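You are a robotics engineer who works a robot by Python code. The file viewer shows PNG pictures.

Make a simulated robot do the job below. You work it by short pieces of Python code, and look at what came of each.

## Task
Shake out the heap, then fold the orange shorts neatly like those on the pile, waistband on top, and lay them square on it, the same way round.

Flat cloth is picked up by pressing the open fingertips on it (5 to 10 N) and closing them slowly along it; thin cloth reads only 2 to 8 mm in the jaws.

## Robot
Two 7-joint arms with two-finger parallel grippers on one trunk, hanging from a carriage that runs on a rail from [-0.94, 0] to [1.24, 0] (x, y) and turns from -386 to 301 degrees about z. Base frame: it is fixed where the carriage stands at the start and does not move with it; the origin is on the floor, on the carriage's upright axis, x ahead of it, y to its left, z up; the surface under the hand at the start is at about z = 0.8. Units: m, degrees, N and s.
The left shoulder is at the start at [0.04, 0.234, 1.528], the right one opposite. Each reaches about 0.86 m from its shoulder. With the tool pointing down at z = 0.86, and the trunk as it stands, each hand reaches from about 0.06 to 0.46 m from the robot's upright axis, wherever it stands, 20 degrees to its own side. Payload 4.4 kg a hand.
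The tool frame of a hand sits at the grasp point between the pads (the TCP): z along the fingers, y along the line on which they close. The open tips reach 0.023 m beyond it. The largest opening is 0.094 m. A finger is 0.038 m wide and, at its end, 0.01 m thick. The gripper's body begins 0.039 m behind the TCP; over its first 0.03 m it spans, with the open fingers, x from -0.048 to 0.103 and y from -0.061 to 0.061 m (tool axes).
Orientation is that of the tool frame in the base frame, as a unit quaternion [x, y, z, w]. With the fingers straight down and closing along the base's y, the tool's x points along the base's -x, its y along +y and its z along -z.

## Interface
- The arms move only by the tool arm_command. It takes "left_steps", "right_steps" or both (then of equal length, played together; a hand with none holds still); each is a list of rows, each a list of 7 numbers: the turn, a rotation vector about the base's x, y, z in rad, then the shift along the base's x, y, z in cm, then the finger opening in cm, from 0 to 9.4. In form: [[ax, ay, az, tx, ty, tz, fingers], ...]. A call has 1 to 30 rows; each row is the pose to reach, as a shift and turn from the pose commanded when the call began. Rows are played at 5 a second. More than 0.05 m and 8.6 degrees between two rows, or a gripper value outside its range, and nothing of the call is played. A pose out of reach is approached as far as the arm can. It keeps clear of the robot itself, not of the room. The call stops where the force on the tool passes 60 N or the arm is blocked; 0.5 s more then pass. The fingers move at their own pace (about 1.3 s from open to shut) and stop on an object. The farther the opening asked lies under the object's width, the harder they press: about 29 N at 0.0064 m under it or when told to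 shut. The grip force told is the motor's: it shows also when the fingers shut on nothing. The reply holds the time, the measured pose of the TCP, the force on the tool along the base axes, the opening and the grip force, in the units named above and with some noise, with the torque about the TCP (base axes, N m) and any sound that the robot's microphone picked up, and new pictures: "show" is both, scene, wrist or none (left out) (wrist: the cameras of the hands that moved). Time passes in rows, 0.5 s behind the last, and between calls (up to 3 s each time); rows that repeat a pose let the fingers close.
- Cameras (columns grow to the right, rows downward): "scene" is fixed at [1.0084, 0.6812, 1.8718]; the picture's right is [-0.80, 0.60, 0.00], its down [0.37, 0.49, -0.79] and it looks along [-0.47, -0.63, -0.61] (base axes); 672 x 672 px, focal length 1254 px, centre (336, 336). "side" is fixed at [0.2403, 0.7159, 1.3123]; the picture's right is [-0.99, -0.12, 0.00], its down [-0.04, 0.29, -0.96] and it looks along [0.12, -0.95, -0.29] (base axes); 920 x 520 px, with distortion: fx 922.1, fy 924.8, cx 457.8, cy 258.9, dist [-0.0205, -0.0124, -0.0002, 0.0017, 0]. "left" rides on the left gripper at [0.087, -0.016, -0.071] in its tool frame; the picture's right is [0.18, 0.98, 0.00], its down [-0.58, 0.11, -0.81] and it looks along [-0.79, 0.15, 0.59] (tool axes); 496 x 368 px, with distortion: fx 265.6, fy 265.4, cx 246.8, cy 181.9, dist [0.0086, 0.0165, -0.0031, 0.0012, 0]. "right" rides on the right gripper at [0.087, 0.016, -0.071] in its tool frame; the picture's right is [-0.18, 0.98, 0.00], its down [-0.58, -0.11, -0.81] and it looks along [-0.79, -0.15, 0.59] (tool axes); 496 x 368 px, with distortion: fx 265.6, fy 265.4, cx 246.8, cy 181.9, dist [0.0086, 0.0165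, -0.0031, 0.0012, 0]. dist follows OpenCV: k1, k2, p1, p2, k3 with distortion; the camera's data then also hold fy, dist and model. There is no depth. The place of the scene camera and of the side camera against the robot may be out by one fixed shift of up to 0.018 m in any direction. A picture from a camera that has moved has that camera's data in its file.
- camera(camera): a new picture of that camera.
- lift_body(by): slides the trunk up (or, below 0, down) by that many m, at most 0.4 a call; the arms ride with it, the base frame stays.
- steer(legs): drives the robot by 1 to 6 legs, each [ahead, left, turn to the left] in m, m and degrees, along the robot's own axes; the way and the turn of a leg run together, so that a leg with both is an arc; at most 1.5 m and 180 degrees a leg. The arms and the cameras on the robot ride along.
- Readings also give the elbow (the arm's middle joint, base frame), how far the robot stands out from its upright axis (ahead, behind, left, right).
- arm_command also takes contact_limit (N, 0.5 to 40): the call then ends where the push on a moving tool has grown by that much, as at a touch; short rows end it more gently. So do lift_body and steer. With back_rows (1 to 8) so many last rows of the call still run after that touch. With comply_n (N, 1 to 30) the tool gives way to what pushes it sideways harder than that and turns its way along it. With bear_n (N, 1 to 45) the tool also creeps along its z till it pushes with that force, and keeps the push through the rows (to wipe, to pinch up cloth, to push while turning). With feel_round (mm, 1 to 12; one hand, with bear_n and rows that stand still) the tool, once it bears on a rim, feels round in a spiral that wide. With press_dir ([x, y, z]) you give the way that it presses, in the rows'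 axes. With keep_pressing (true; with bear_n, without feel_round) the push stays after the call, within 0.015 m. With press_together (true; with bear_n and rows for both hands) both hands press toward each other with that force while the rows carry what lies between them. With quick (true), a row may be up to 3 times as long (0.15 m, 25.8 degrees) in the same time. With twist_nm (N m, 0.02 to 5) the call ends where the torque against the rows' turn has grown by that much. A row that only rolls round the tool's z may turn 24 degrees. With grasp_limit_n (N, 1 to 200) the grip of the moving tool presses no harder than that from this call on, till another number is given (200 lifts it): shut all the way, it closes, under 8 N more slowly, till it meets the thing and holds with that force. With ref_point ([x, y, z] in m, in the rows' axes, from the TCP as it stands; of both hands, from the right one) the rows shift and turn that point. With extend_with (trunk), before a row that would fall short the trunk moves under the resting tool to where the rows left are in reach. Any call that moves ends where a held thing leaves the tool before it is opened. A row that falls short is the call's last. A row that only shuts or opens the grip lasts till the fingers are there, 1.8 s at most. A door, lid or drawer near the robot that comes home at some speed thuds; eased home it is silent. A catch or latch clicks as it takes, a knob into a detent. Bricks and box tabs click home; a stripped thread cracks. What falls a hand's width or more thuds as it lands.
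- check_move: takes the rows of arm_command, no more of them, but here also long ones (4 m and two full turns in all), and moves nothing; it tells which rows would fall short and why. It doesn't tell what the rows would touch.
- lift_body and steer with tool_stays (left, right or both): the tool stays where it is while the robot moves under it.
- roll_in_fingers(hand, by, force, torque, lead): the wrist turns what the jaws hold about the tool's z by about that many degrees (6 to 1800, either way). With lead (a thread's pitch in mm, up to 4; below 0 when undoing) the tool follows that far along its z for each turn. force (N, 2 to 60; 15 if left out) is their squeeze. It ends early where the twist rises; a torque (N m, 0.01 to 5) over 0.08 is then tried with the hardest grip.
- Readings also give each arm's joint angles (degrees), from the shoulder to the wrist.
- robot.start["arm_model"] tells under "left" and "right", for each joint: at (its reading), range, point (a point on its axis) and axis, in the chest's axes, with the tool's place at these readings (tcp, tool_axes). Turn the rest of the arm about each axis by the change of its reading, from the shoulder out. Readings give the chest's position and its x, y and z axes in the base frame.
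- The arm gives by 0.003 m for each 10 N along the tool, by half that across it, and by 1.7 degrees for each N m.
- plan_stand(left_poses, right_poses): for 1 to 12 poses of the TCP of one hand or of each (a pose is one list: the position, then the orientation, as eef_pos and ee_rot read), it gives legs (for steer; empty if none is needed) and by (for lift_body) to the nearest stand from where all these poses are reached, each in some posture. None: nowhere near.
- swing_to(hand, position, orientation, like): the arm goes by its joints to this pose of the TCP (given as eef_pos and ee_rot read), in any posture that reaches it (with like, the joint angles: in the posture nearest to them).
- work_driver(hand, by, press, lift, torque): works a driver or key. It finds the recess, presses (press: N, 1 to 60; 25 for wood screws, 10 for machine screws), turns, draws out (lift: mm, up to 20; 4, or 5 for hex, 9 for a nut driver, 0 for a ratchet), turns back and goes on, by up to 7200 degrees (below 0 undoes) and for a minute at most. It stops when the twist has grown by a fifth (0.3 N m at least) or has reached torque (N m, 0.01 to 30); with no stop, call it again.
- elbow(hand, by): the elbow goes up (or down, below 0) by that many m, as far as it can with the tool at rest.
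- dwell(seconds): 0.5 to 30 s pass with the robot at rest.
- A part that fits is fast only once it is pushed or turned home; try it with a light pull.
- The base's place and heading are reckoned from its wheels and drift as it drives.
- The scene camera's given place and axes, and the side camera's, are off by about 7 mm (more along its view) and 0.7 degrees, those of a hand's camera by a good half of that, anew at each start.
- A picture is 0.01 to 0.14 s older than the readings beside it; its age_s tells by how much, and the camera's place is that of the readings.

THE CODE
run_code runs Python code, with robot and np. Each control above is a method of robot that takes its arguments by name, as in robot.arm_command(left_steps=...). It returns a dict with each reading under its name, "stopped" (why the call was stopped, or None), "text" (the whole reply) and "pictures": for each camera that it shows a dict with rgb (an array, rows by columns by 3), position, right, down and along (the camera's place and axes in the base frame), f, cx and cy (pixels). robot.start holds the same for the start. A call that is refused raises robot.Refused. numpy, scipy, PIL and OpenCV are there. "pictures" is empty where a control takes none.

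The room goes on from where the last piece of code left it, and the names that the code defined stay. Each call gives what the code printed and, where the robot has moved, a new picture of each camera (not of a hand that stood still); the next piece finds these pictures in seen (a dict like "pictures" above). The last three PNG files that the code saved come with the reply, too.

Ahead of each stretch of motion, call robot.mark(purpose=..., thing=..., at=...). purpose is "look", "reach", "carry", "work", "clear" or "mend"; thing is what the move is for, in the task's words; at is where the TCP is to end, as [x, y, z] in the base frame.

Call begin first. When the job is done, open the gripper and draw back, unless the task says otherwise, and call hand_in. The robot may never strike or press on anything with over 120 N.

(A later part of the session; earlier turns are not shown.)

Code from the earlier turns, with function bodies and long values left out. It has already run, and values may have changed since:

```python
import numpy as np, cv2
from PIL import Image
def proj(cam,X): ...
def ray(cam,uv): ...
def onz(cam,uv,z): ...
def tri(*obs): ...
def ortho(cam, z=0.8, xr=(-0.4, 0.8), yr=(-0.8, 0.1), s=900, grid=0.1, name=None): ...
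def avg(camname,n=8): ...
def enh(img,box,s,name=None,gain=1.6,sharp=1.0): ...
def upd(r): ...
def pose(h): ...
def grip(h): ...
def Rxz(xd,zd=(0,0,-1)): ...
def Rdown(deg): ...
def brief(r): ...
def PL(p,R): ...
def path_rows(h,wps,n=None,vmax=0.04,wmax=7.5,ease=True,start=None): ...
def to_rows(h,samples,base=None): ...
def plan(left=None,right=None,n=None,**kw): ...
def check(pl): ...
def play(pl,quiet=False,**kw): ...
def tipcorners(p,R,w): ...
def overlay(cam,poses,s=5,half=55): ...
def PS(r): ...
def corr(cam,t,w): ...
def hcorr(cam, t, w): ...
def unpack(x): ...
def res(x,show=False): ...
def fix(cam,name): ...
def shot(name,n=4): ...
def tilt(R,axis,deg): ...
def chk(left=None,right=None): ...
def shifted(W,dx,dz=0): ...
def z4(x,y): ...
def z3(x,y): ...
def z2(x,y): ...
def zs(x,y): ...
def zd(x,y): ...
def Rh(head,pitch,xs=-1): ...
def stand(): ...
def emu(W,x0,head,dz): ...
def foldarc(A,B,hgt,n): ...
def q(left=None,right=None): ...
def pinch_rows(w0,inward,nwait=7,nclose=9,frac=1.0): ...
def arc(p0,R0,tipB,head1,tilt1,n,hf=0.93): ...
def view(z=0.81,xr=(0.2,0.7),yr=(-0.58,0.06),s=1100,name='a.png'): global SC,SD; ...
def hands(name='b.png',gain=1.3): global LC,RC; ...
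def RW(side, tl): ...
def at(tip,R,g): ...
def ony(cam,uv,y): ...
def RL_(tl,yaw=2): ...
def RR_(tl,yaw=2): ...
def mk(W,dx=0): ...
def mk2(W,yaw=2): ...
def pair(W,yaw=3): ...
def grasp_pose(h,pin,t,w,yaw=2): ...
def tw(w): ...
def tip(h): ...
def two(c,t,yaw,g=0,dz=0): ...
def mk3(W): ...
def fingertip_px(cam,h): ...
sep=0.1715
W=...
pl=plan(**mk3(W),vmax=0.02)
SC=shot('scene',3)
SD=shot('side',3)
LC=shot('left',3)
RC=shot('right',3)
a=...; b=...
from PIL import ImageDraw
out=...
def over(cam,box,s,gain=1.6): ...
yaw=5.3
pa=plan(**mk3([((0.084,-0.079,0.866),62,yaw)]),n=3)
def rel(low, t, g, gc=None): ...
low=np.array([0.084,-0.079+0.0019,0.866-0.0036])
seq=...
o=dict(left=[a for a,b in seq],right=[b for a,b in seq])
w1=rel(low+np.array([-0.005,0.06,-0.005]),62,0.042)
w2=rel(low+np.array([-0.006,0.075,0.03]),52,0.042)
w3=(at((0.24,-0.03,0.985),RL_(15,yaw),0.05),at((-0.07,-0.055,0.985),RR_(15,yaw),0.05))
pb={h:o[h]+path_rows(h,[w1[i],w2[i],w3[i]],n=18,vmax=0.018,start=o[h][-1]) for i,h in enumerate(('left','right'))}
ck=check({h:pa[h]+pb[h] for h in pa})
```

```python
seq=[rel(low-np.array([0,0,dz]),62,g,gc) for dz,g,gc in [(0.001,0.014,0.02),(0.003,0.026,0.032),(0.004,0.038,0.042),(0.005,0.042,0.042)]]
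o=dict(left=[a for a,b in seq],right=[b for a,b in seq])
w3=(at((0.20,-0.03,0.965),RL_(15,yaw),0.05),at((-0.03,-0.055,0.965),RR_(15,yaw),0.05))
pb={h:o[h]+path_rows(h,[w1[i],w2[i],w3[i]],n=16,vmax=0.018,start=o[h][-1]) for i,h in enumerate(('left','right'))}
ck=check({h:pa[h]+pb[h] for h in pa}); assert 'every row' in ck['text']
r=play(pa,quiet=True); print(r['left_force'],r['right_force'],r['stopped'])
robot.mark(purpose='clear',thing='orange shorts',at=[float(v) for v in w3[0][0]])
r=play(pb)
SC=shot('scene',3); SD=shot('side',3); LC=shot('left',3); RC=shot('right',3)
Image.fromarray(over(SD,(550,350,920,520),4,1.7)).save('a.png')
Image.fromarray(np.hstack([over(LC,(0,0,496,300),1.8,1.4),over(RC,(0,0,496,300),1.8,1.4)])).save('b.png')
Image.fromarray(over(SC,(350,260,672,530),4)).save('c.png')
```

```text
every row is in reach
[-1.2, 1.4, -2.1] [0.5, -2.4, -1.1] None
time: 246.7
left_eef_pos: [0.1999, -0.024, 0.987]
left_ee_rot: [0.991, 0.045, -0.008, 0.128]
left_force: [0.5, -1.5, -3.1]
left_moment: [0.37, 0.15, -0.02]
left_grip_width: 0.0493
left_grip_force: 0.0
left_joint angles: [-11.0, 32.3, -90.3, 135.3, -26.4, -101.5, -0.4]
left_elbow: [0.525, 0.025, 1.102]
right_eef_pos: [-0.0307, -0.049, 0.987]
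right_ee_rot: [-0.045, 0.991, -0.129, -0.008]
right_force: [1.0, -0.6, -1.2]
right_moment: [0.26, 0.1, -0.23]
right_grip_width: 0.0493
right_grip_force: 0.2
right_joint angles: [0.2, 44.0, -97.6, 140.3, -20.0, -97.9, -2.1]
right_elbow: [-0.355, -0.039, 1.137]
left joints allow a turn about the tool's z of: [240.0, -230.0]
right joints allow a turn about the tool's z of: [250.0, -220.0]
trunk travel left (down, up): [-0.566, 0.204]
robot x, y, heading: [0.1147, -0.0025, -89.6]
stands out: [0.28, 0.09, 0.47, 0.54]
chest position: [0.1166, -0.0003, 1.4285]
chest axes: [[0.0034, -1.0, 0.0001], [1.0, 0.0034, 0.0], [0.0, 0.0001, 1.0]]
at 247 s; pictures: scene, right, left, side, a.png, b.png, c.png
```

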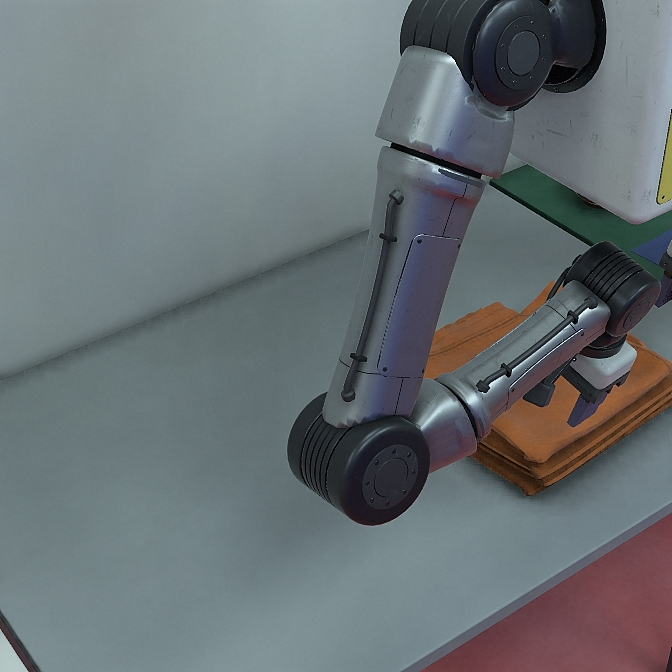

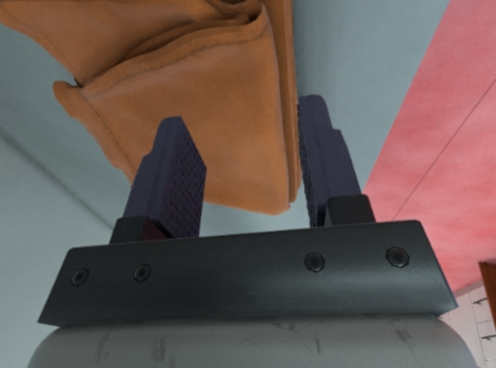

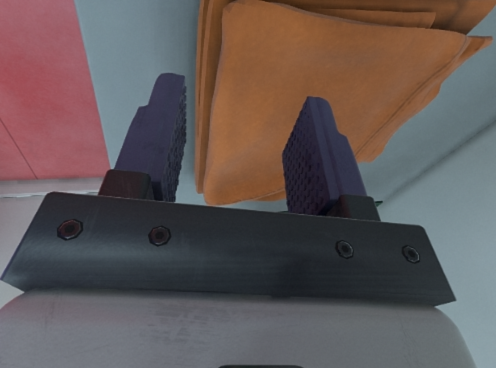

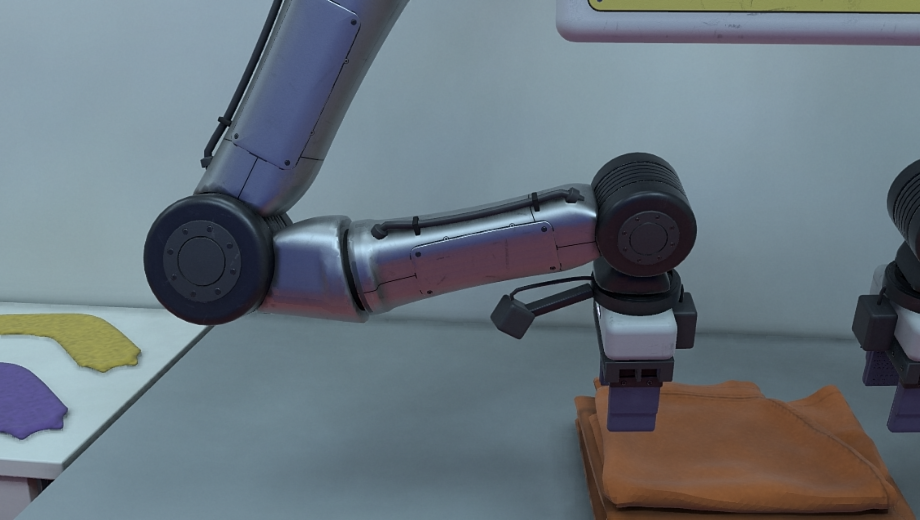

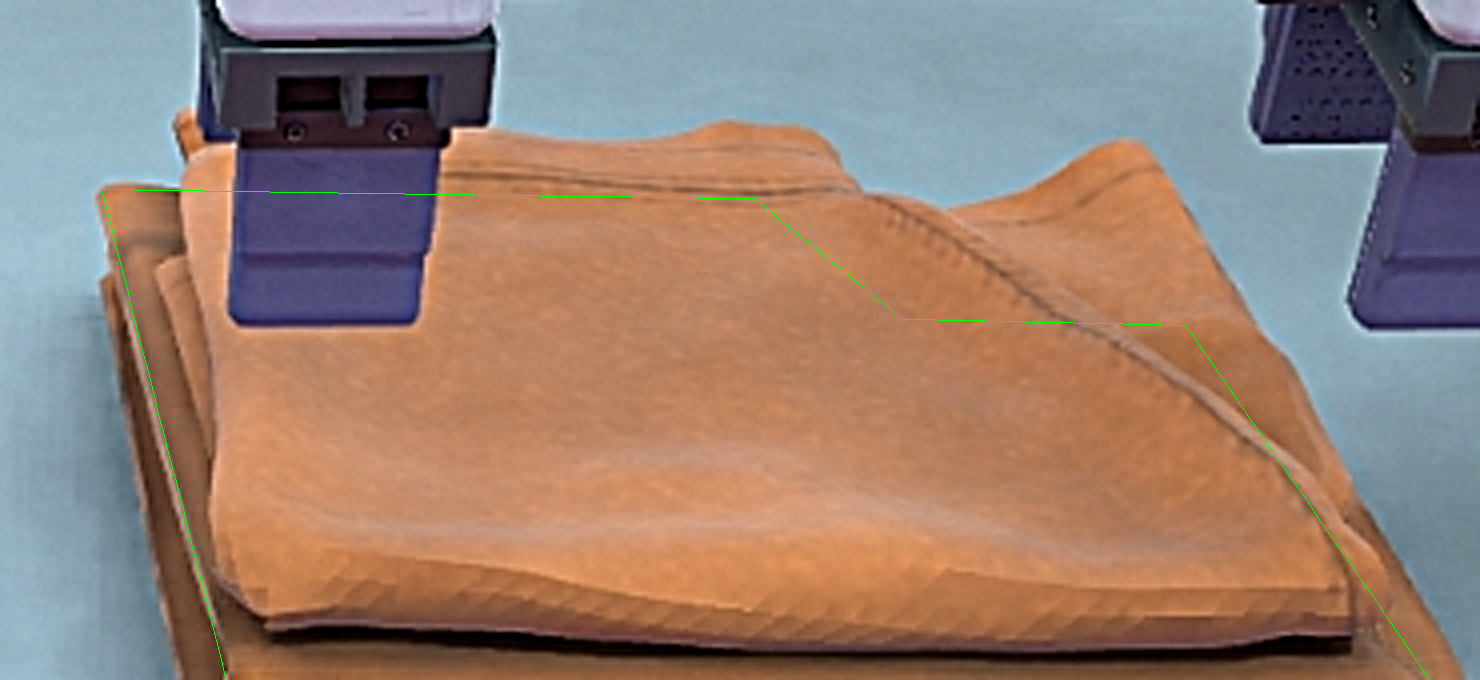

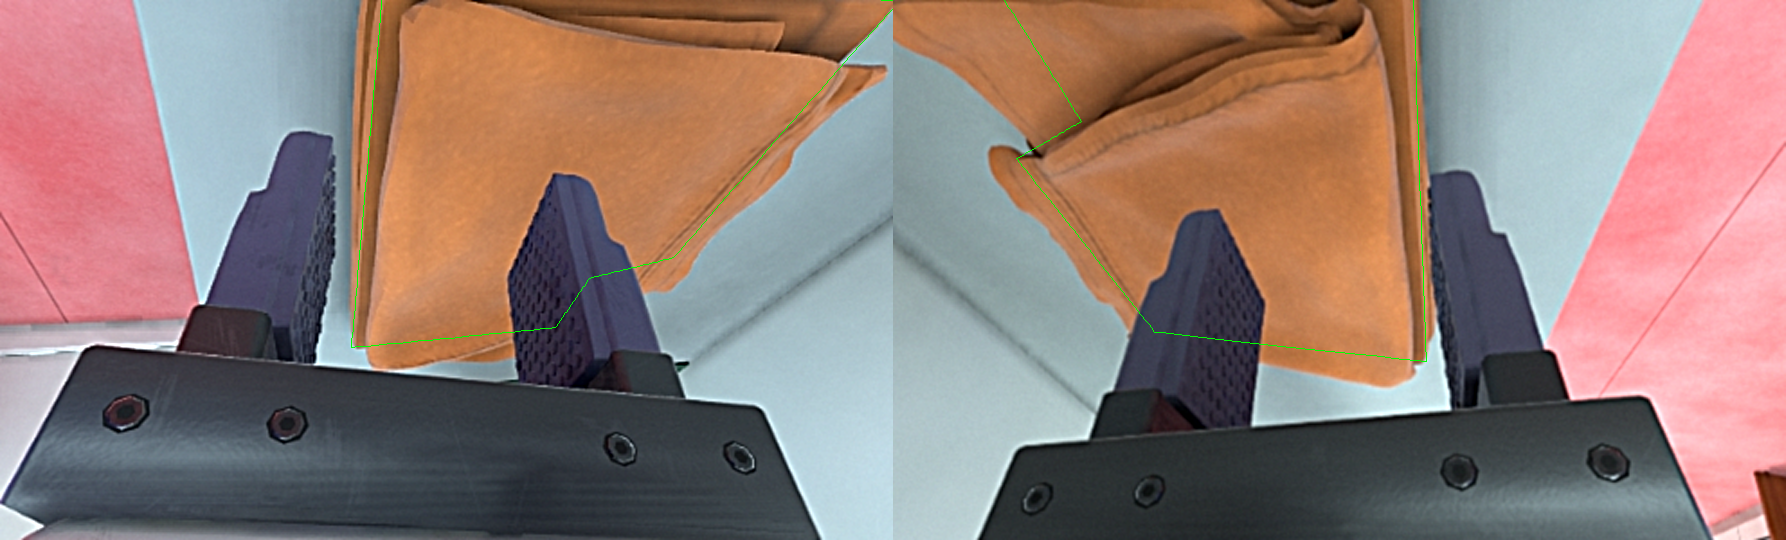

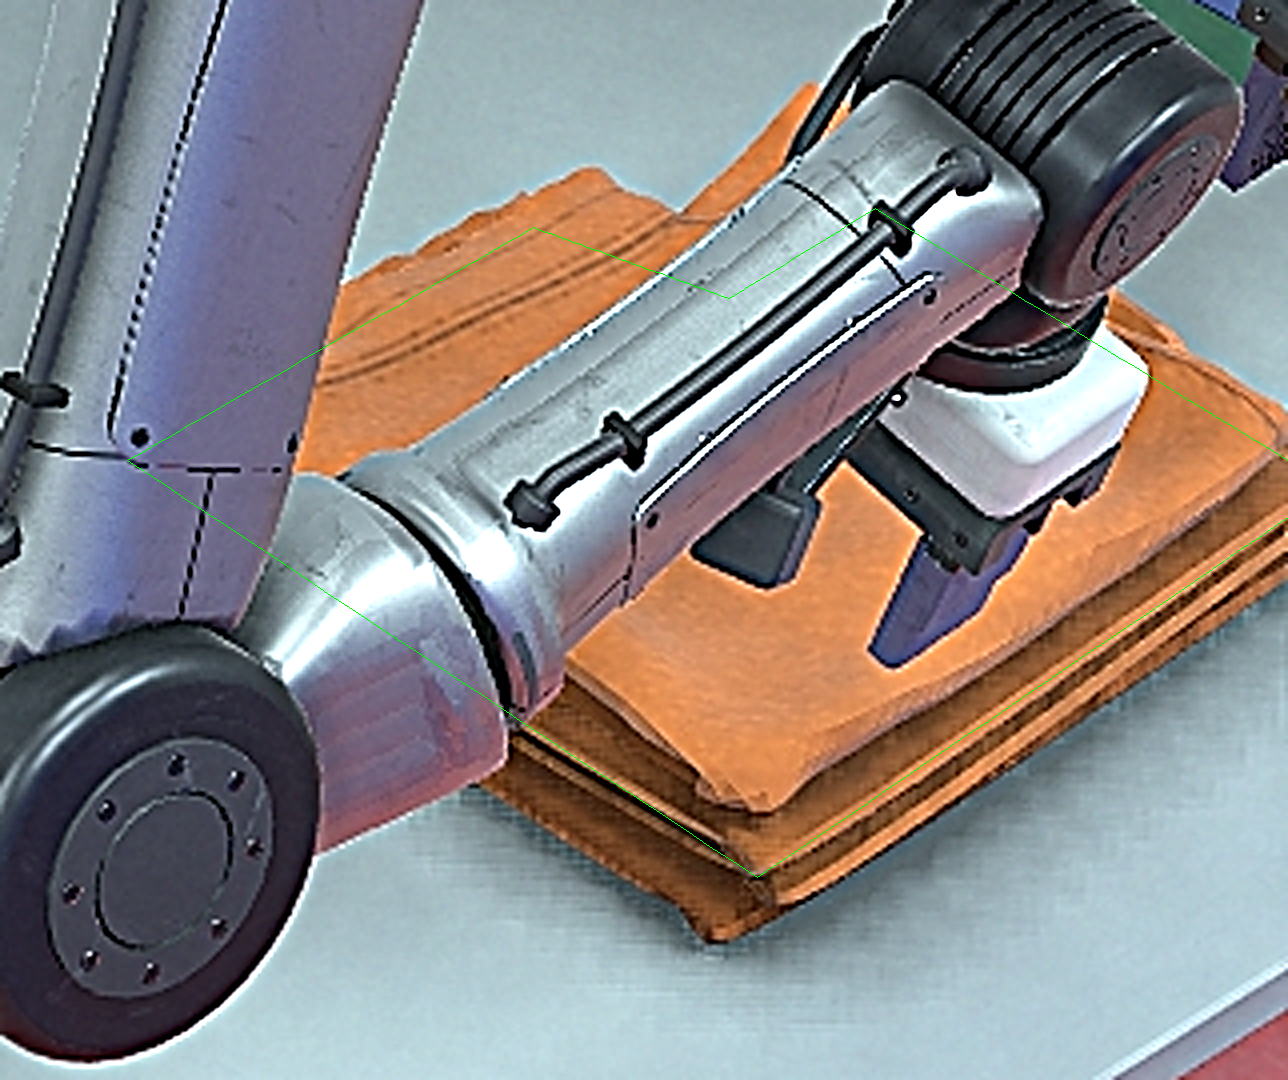

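```python
Image.fromarray(enh(LC['rgb'],(180,0,496,220),4.5,gain=1.5)).save('a.png')
Image.fromarray(enh(RC['rgb'],(0,0,316,230),4.5,gain=1.6)).save('b.png')
ims=[ortho(c,z=0.862,xr=(-0.10,0.28),yr=(-0.37,0.0),s=1900,grid=0.05) for c in (LC,RC,SC,SD)]
def drawo(im):
    im=Image.fromarray(np.clip(im*1.4,0,255).astype(np.uint8)); d=ImageDraw.Draw(im)
    d.line([((0.28-p[0])*1900,(p[1]+0.37)*1900) for p in out],fill=(0,255,0),width=2); return np.array(im)
ims=[drawo(i) for i in ims]
Image.fromarray(np.vstack([np.hstack(ims[:2]),np.hstack(ims[2:])])).save('c.png')
```

```text
at 247 s; pictures: a.png, b.png, c.png
```

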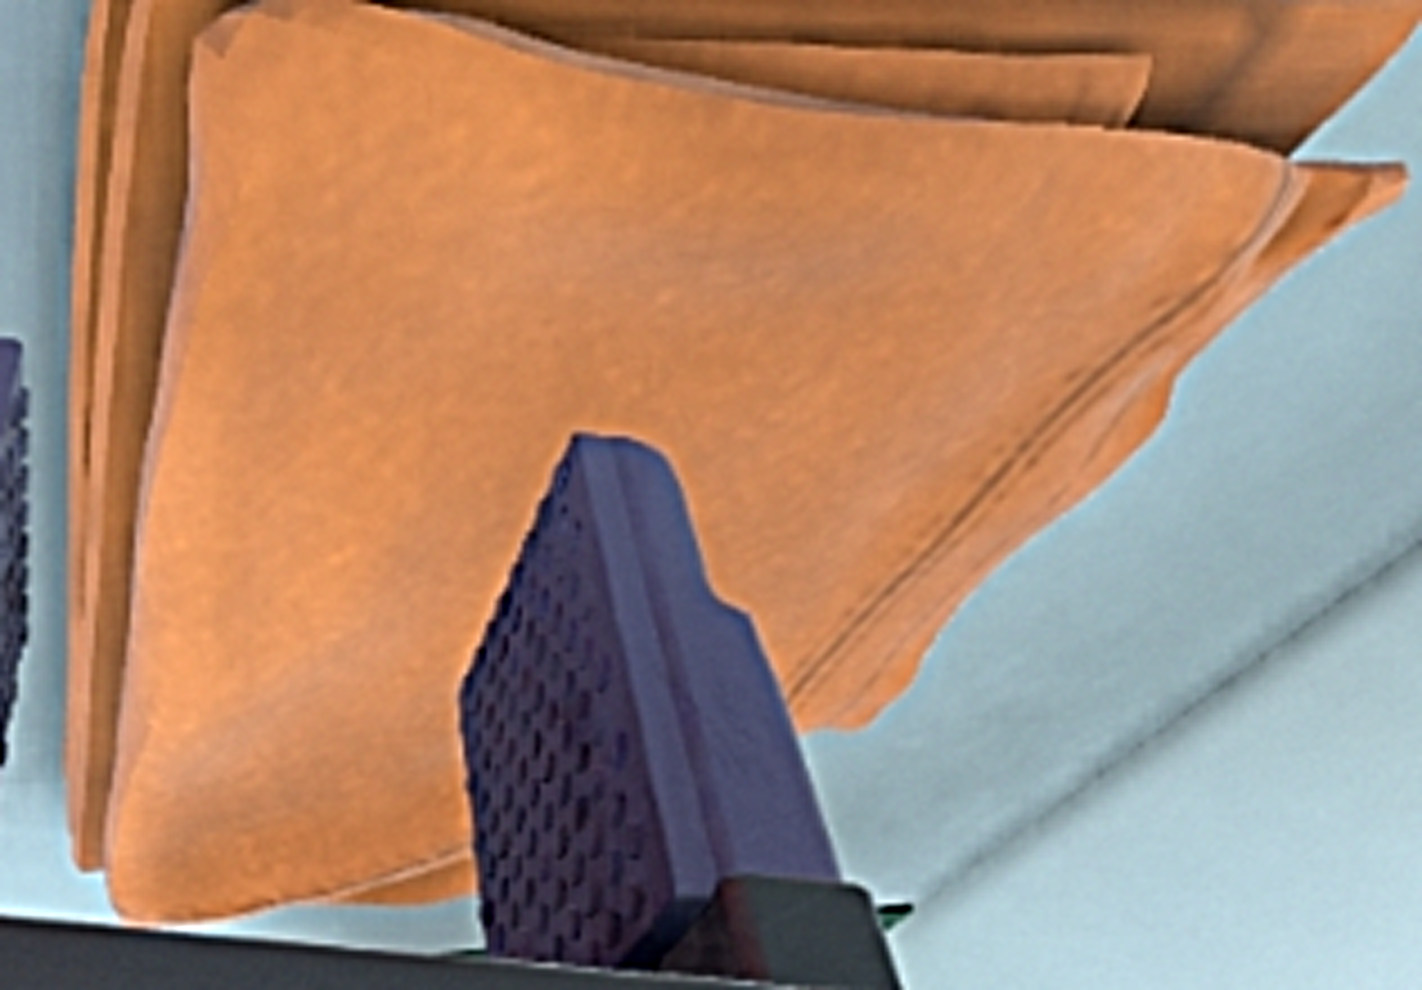

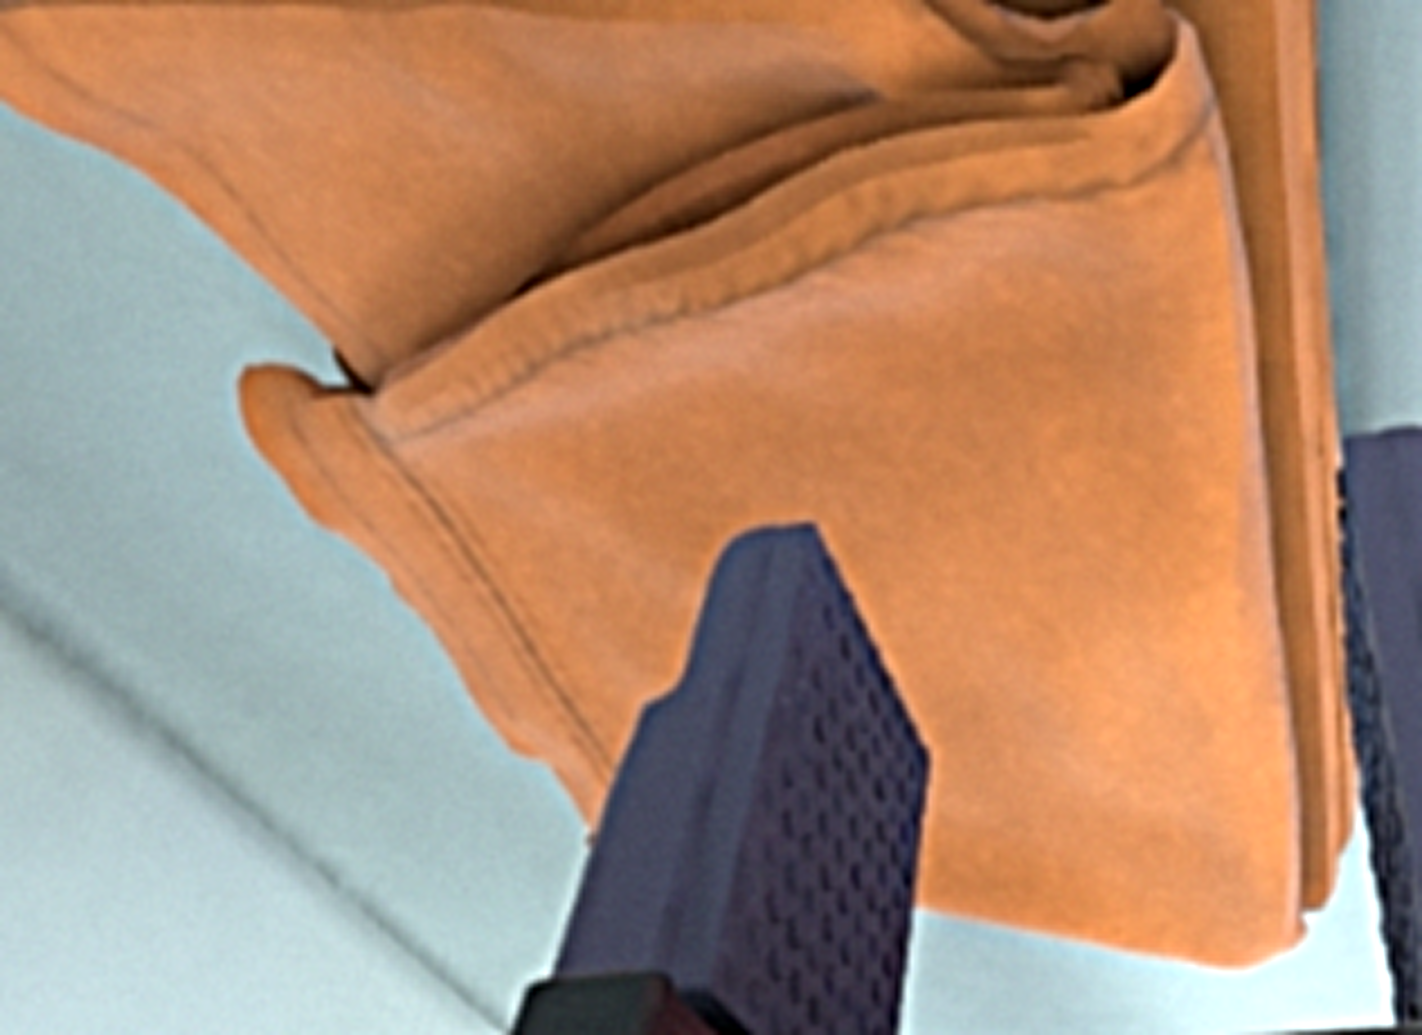

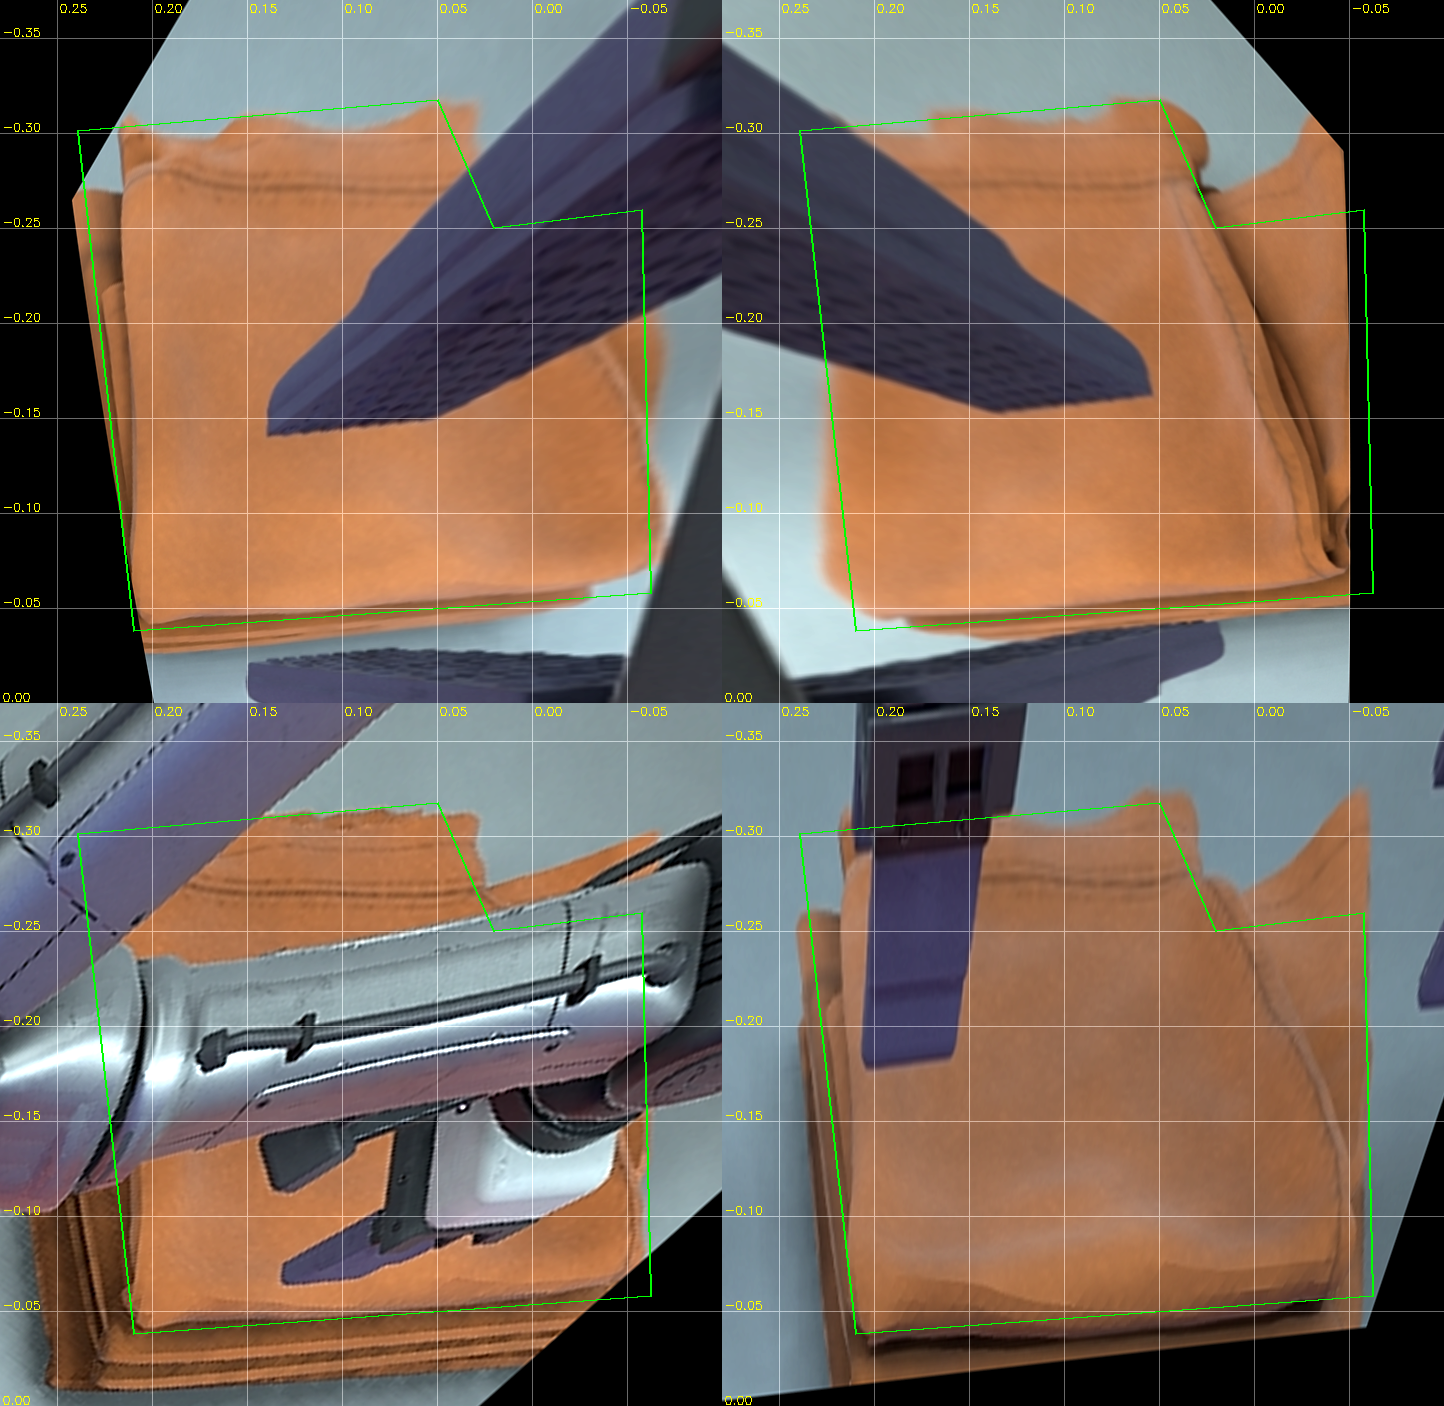

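```python
robot.mark(purpose='clear',thing='orange shorts',at=[0.20,-0.024,1.167])
r=upd(robot.lift_body(by=0.18)); print(r['left_eef_pos'],r['right_eef_pos'],r['stopped'])
SC=shot('scene',4); SD=shot('side',4); LC=shot('left',3); RC=shot('right',3)
Image.fromarray(enh(SC['rgb'],(350,255,672,520),4,gain=1.5)).save('a.png')
Image.fromarray(enh(SD['rgb'],(550,350,920,520),4,gain=1.7)).save('b.png')
ims=[drawo(ortho(c,z=0.864,xr=(-0.10,0.28),yr=(-0.37,0.0),s=1900,grid=0.05)) for c in (SC,SD)]
Image.fromarray(np.hstack(ims)).save('c.png')
```

```text
[0.1998, -0.0238, 1.1663] [-0.0306, -0.0484, 1.1657] None
at 249 s; pictures: scene, right, left, side, a.png, b.png, c.png
```

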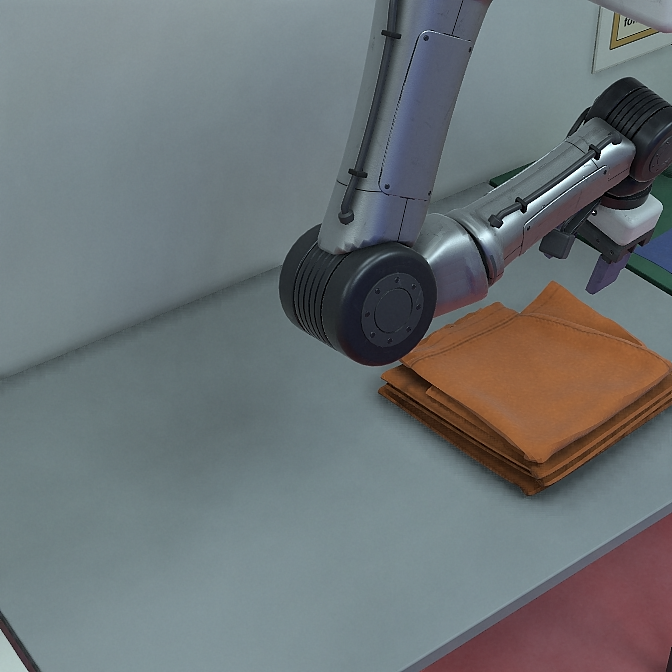

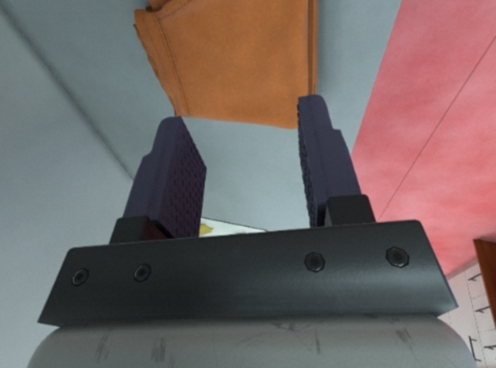

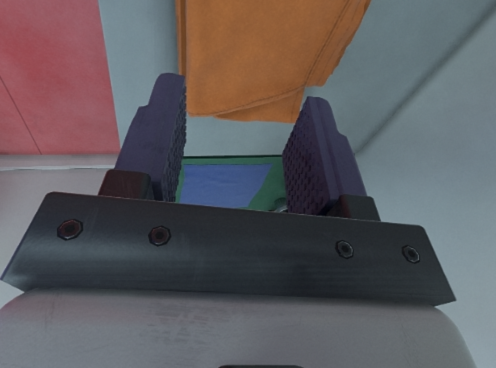

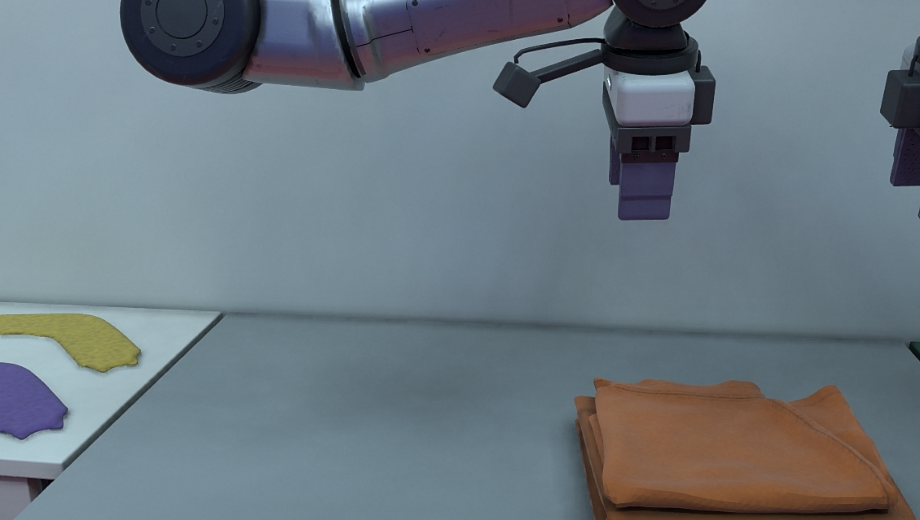

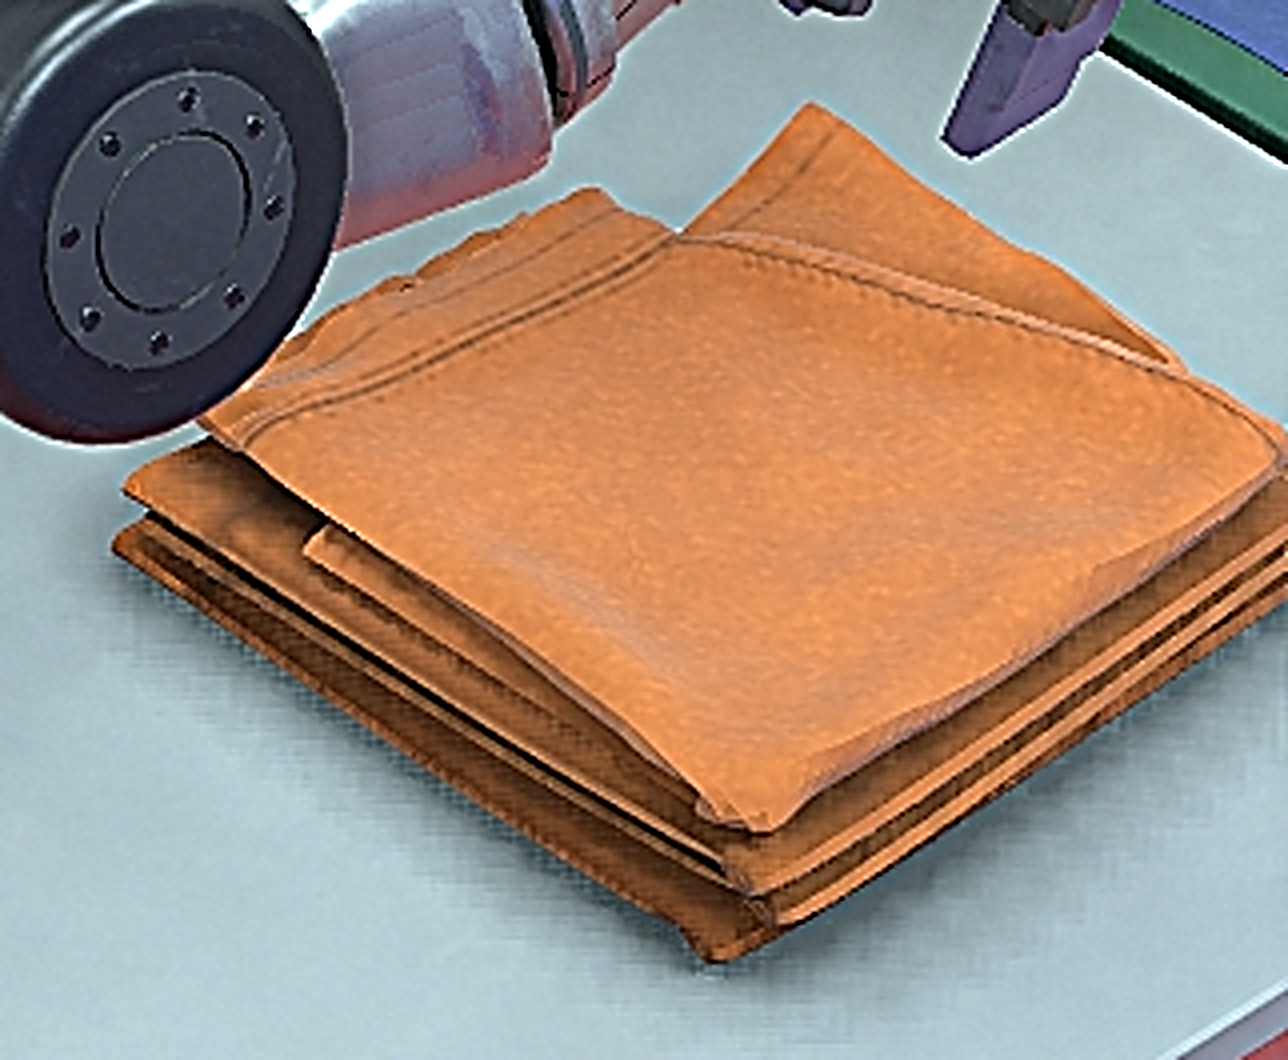

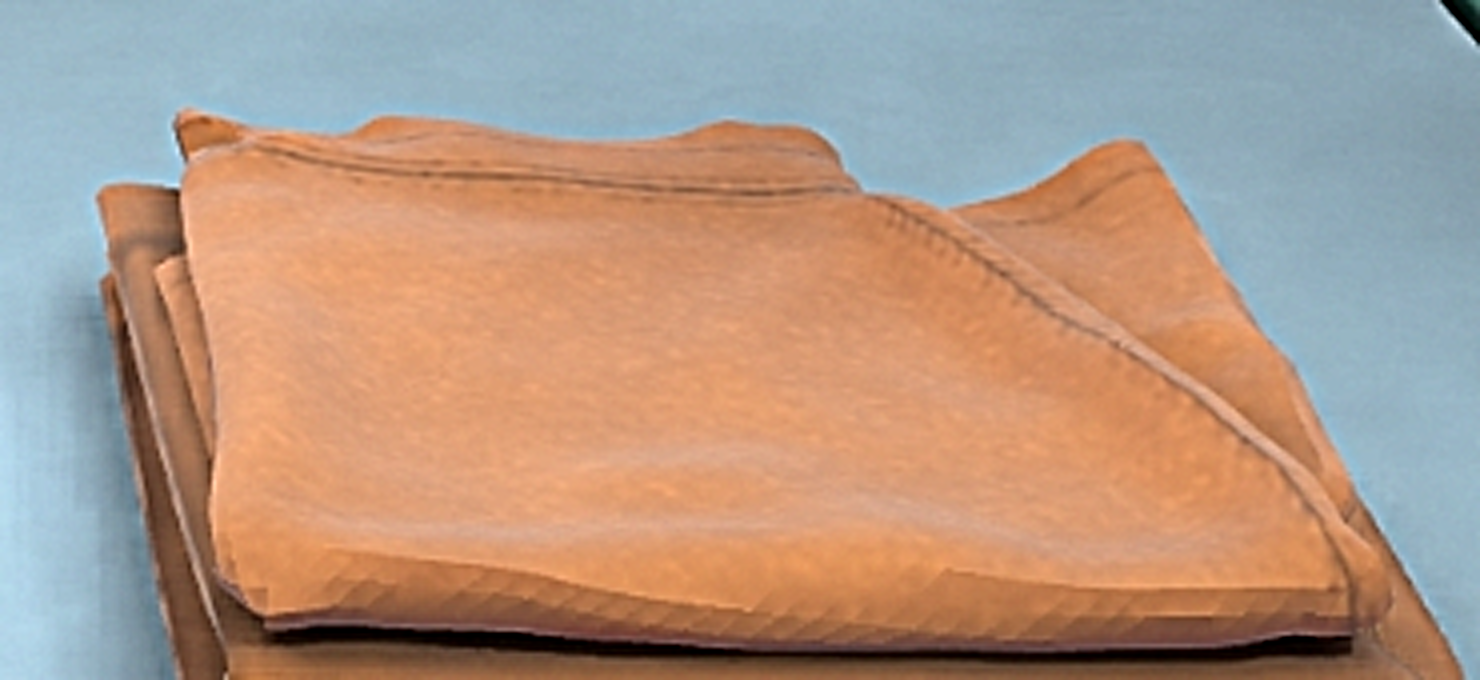

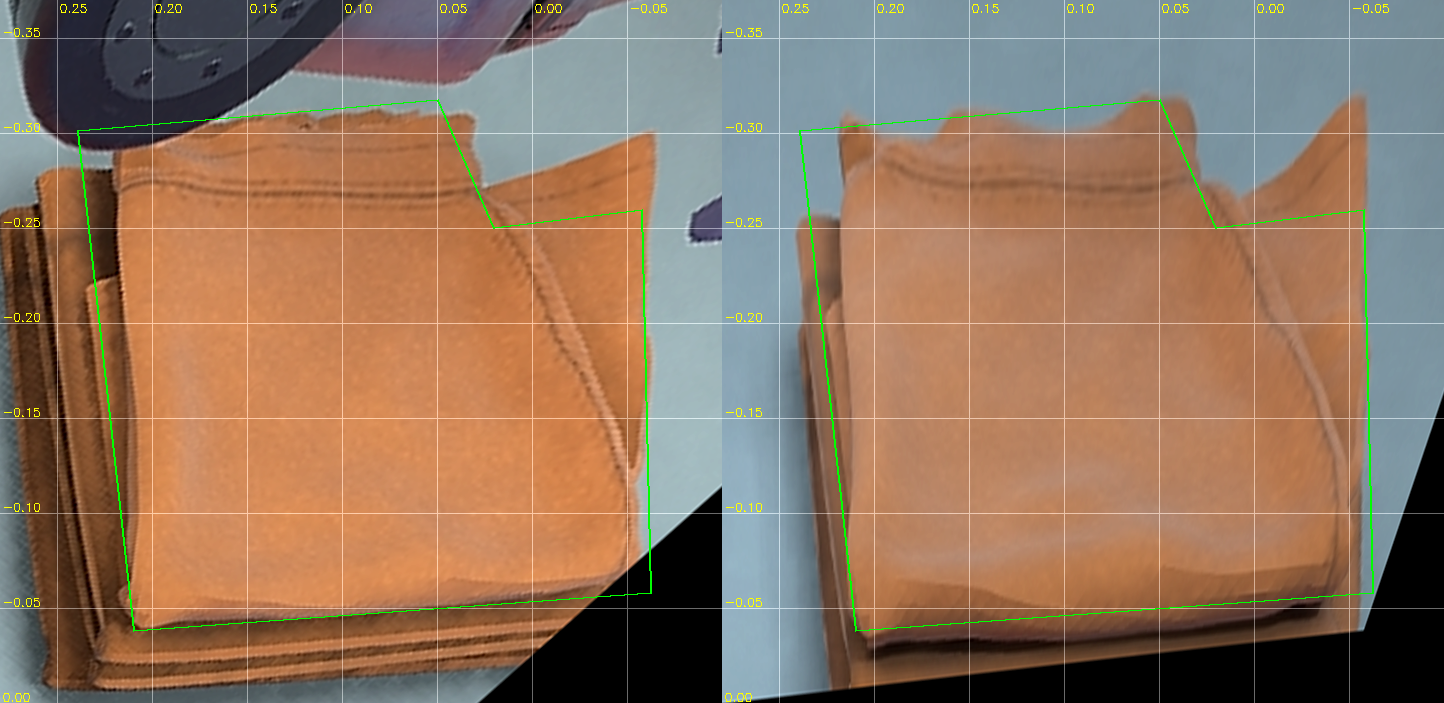

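Request:
hand_in()

```text
Handed in.
```

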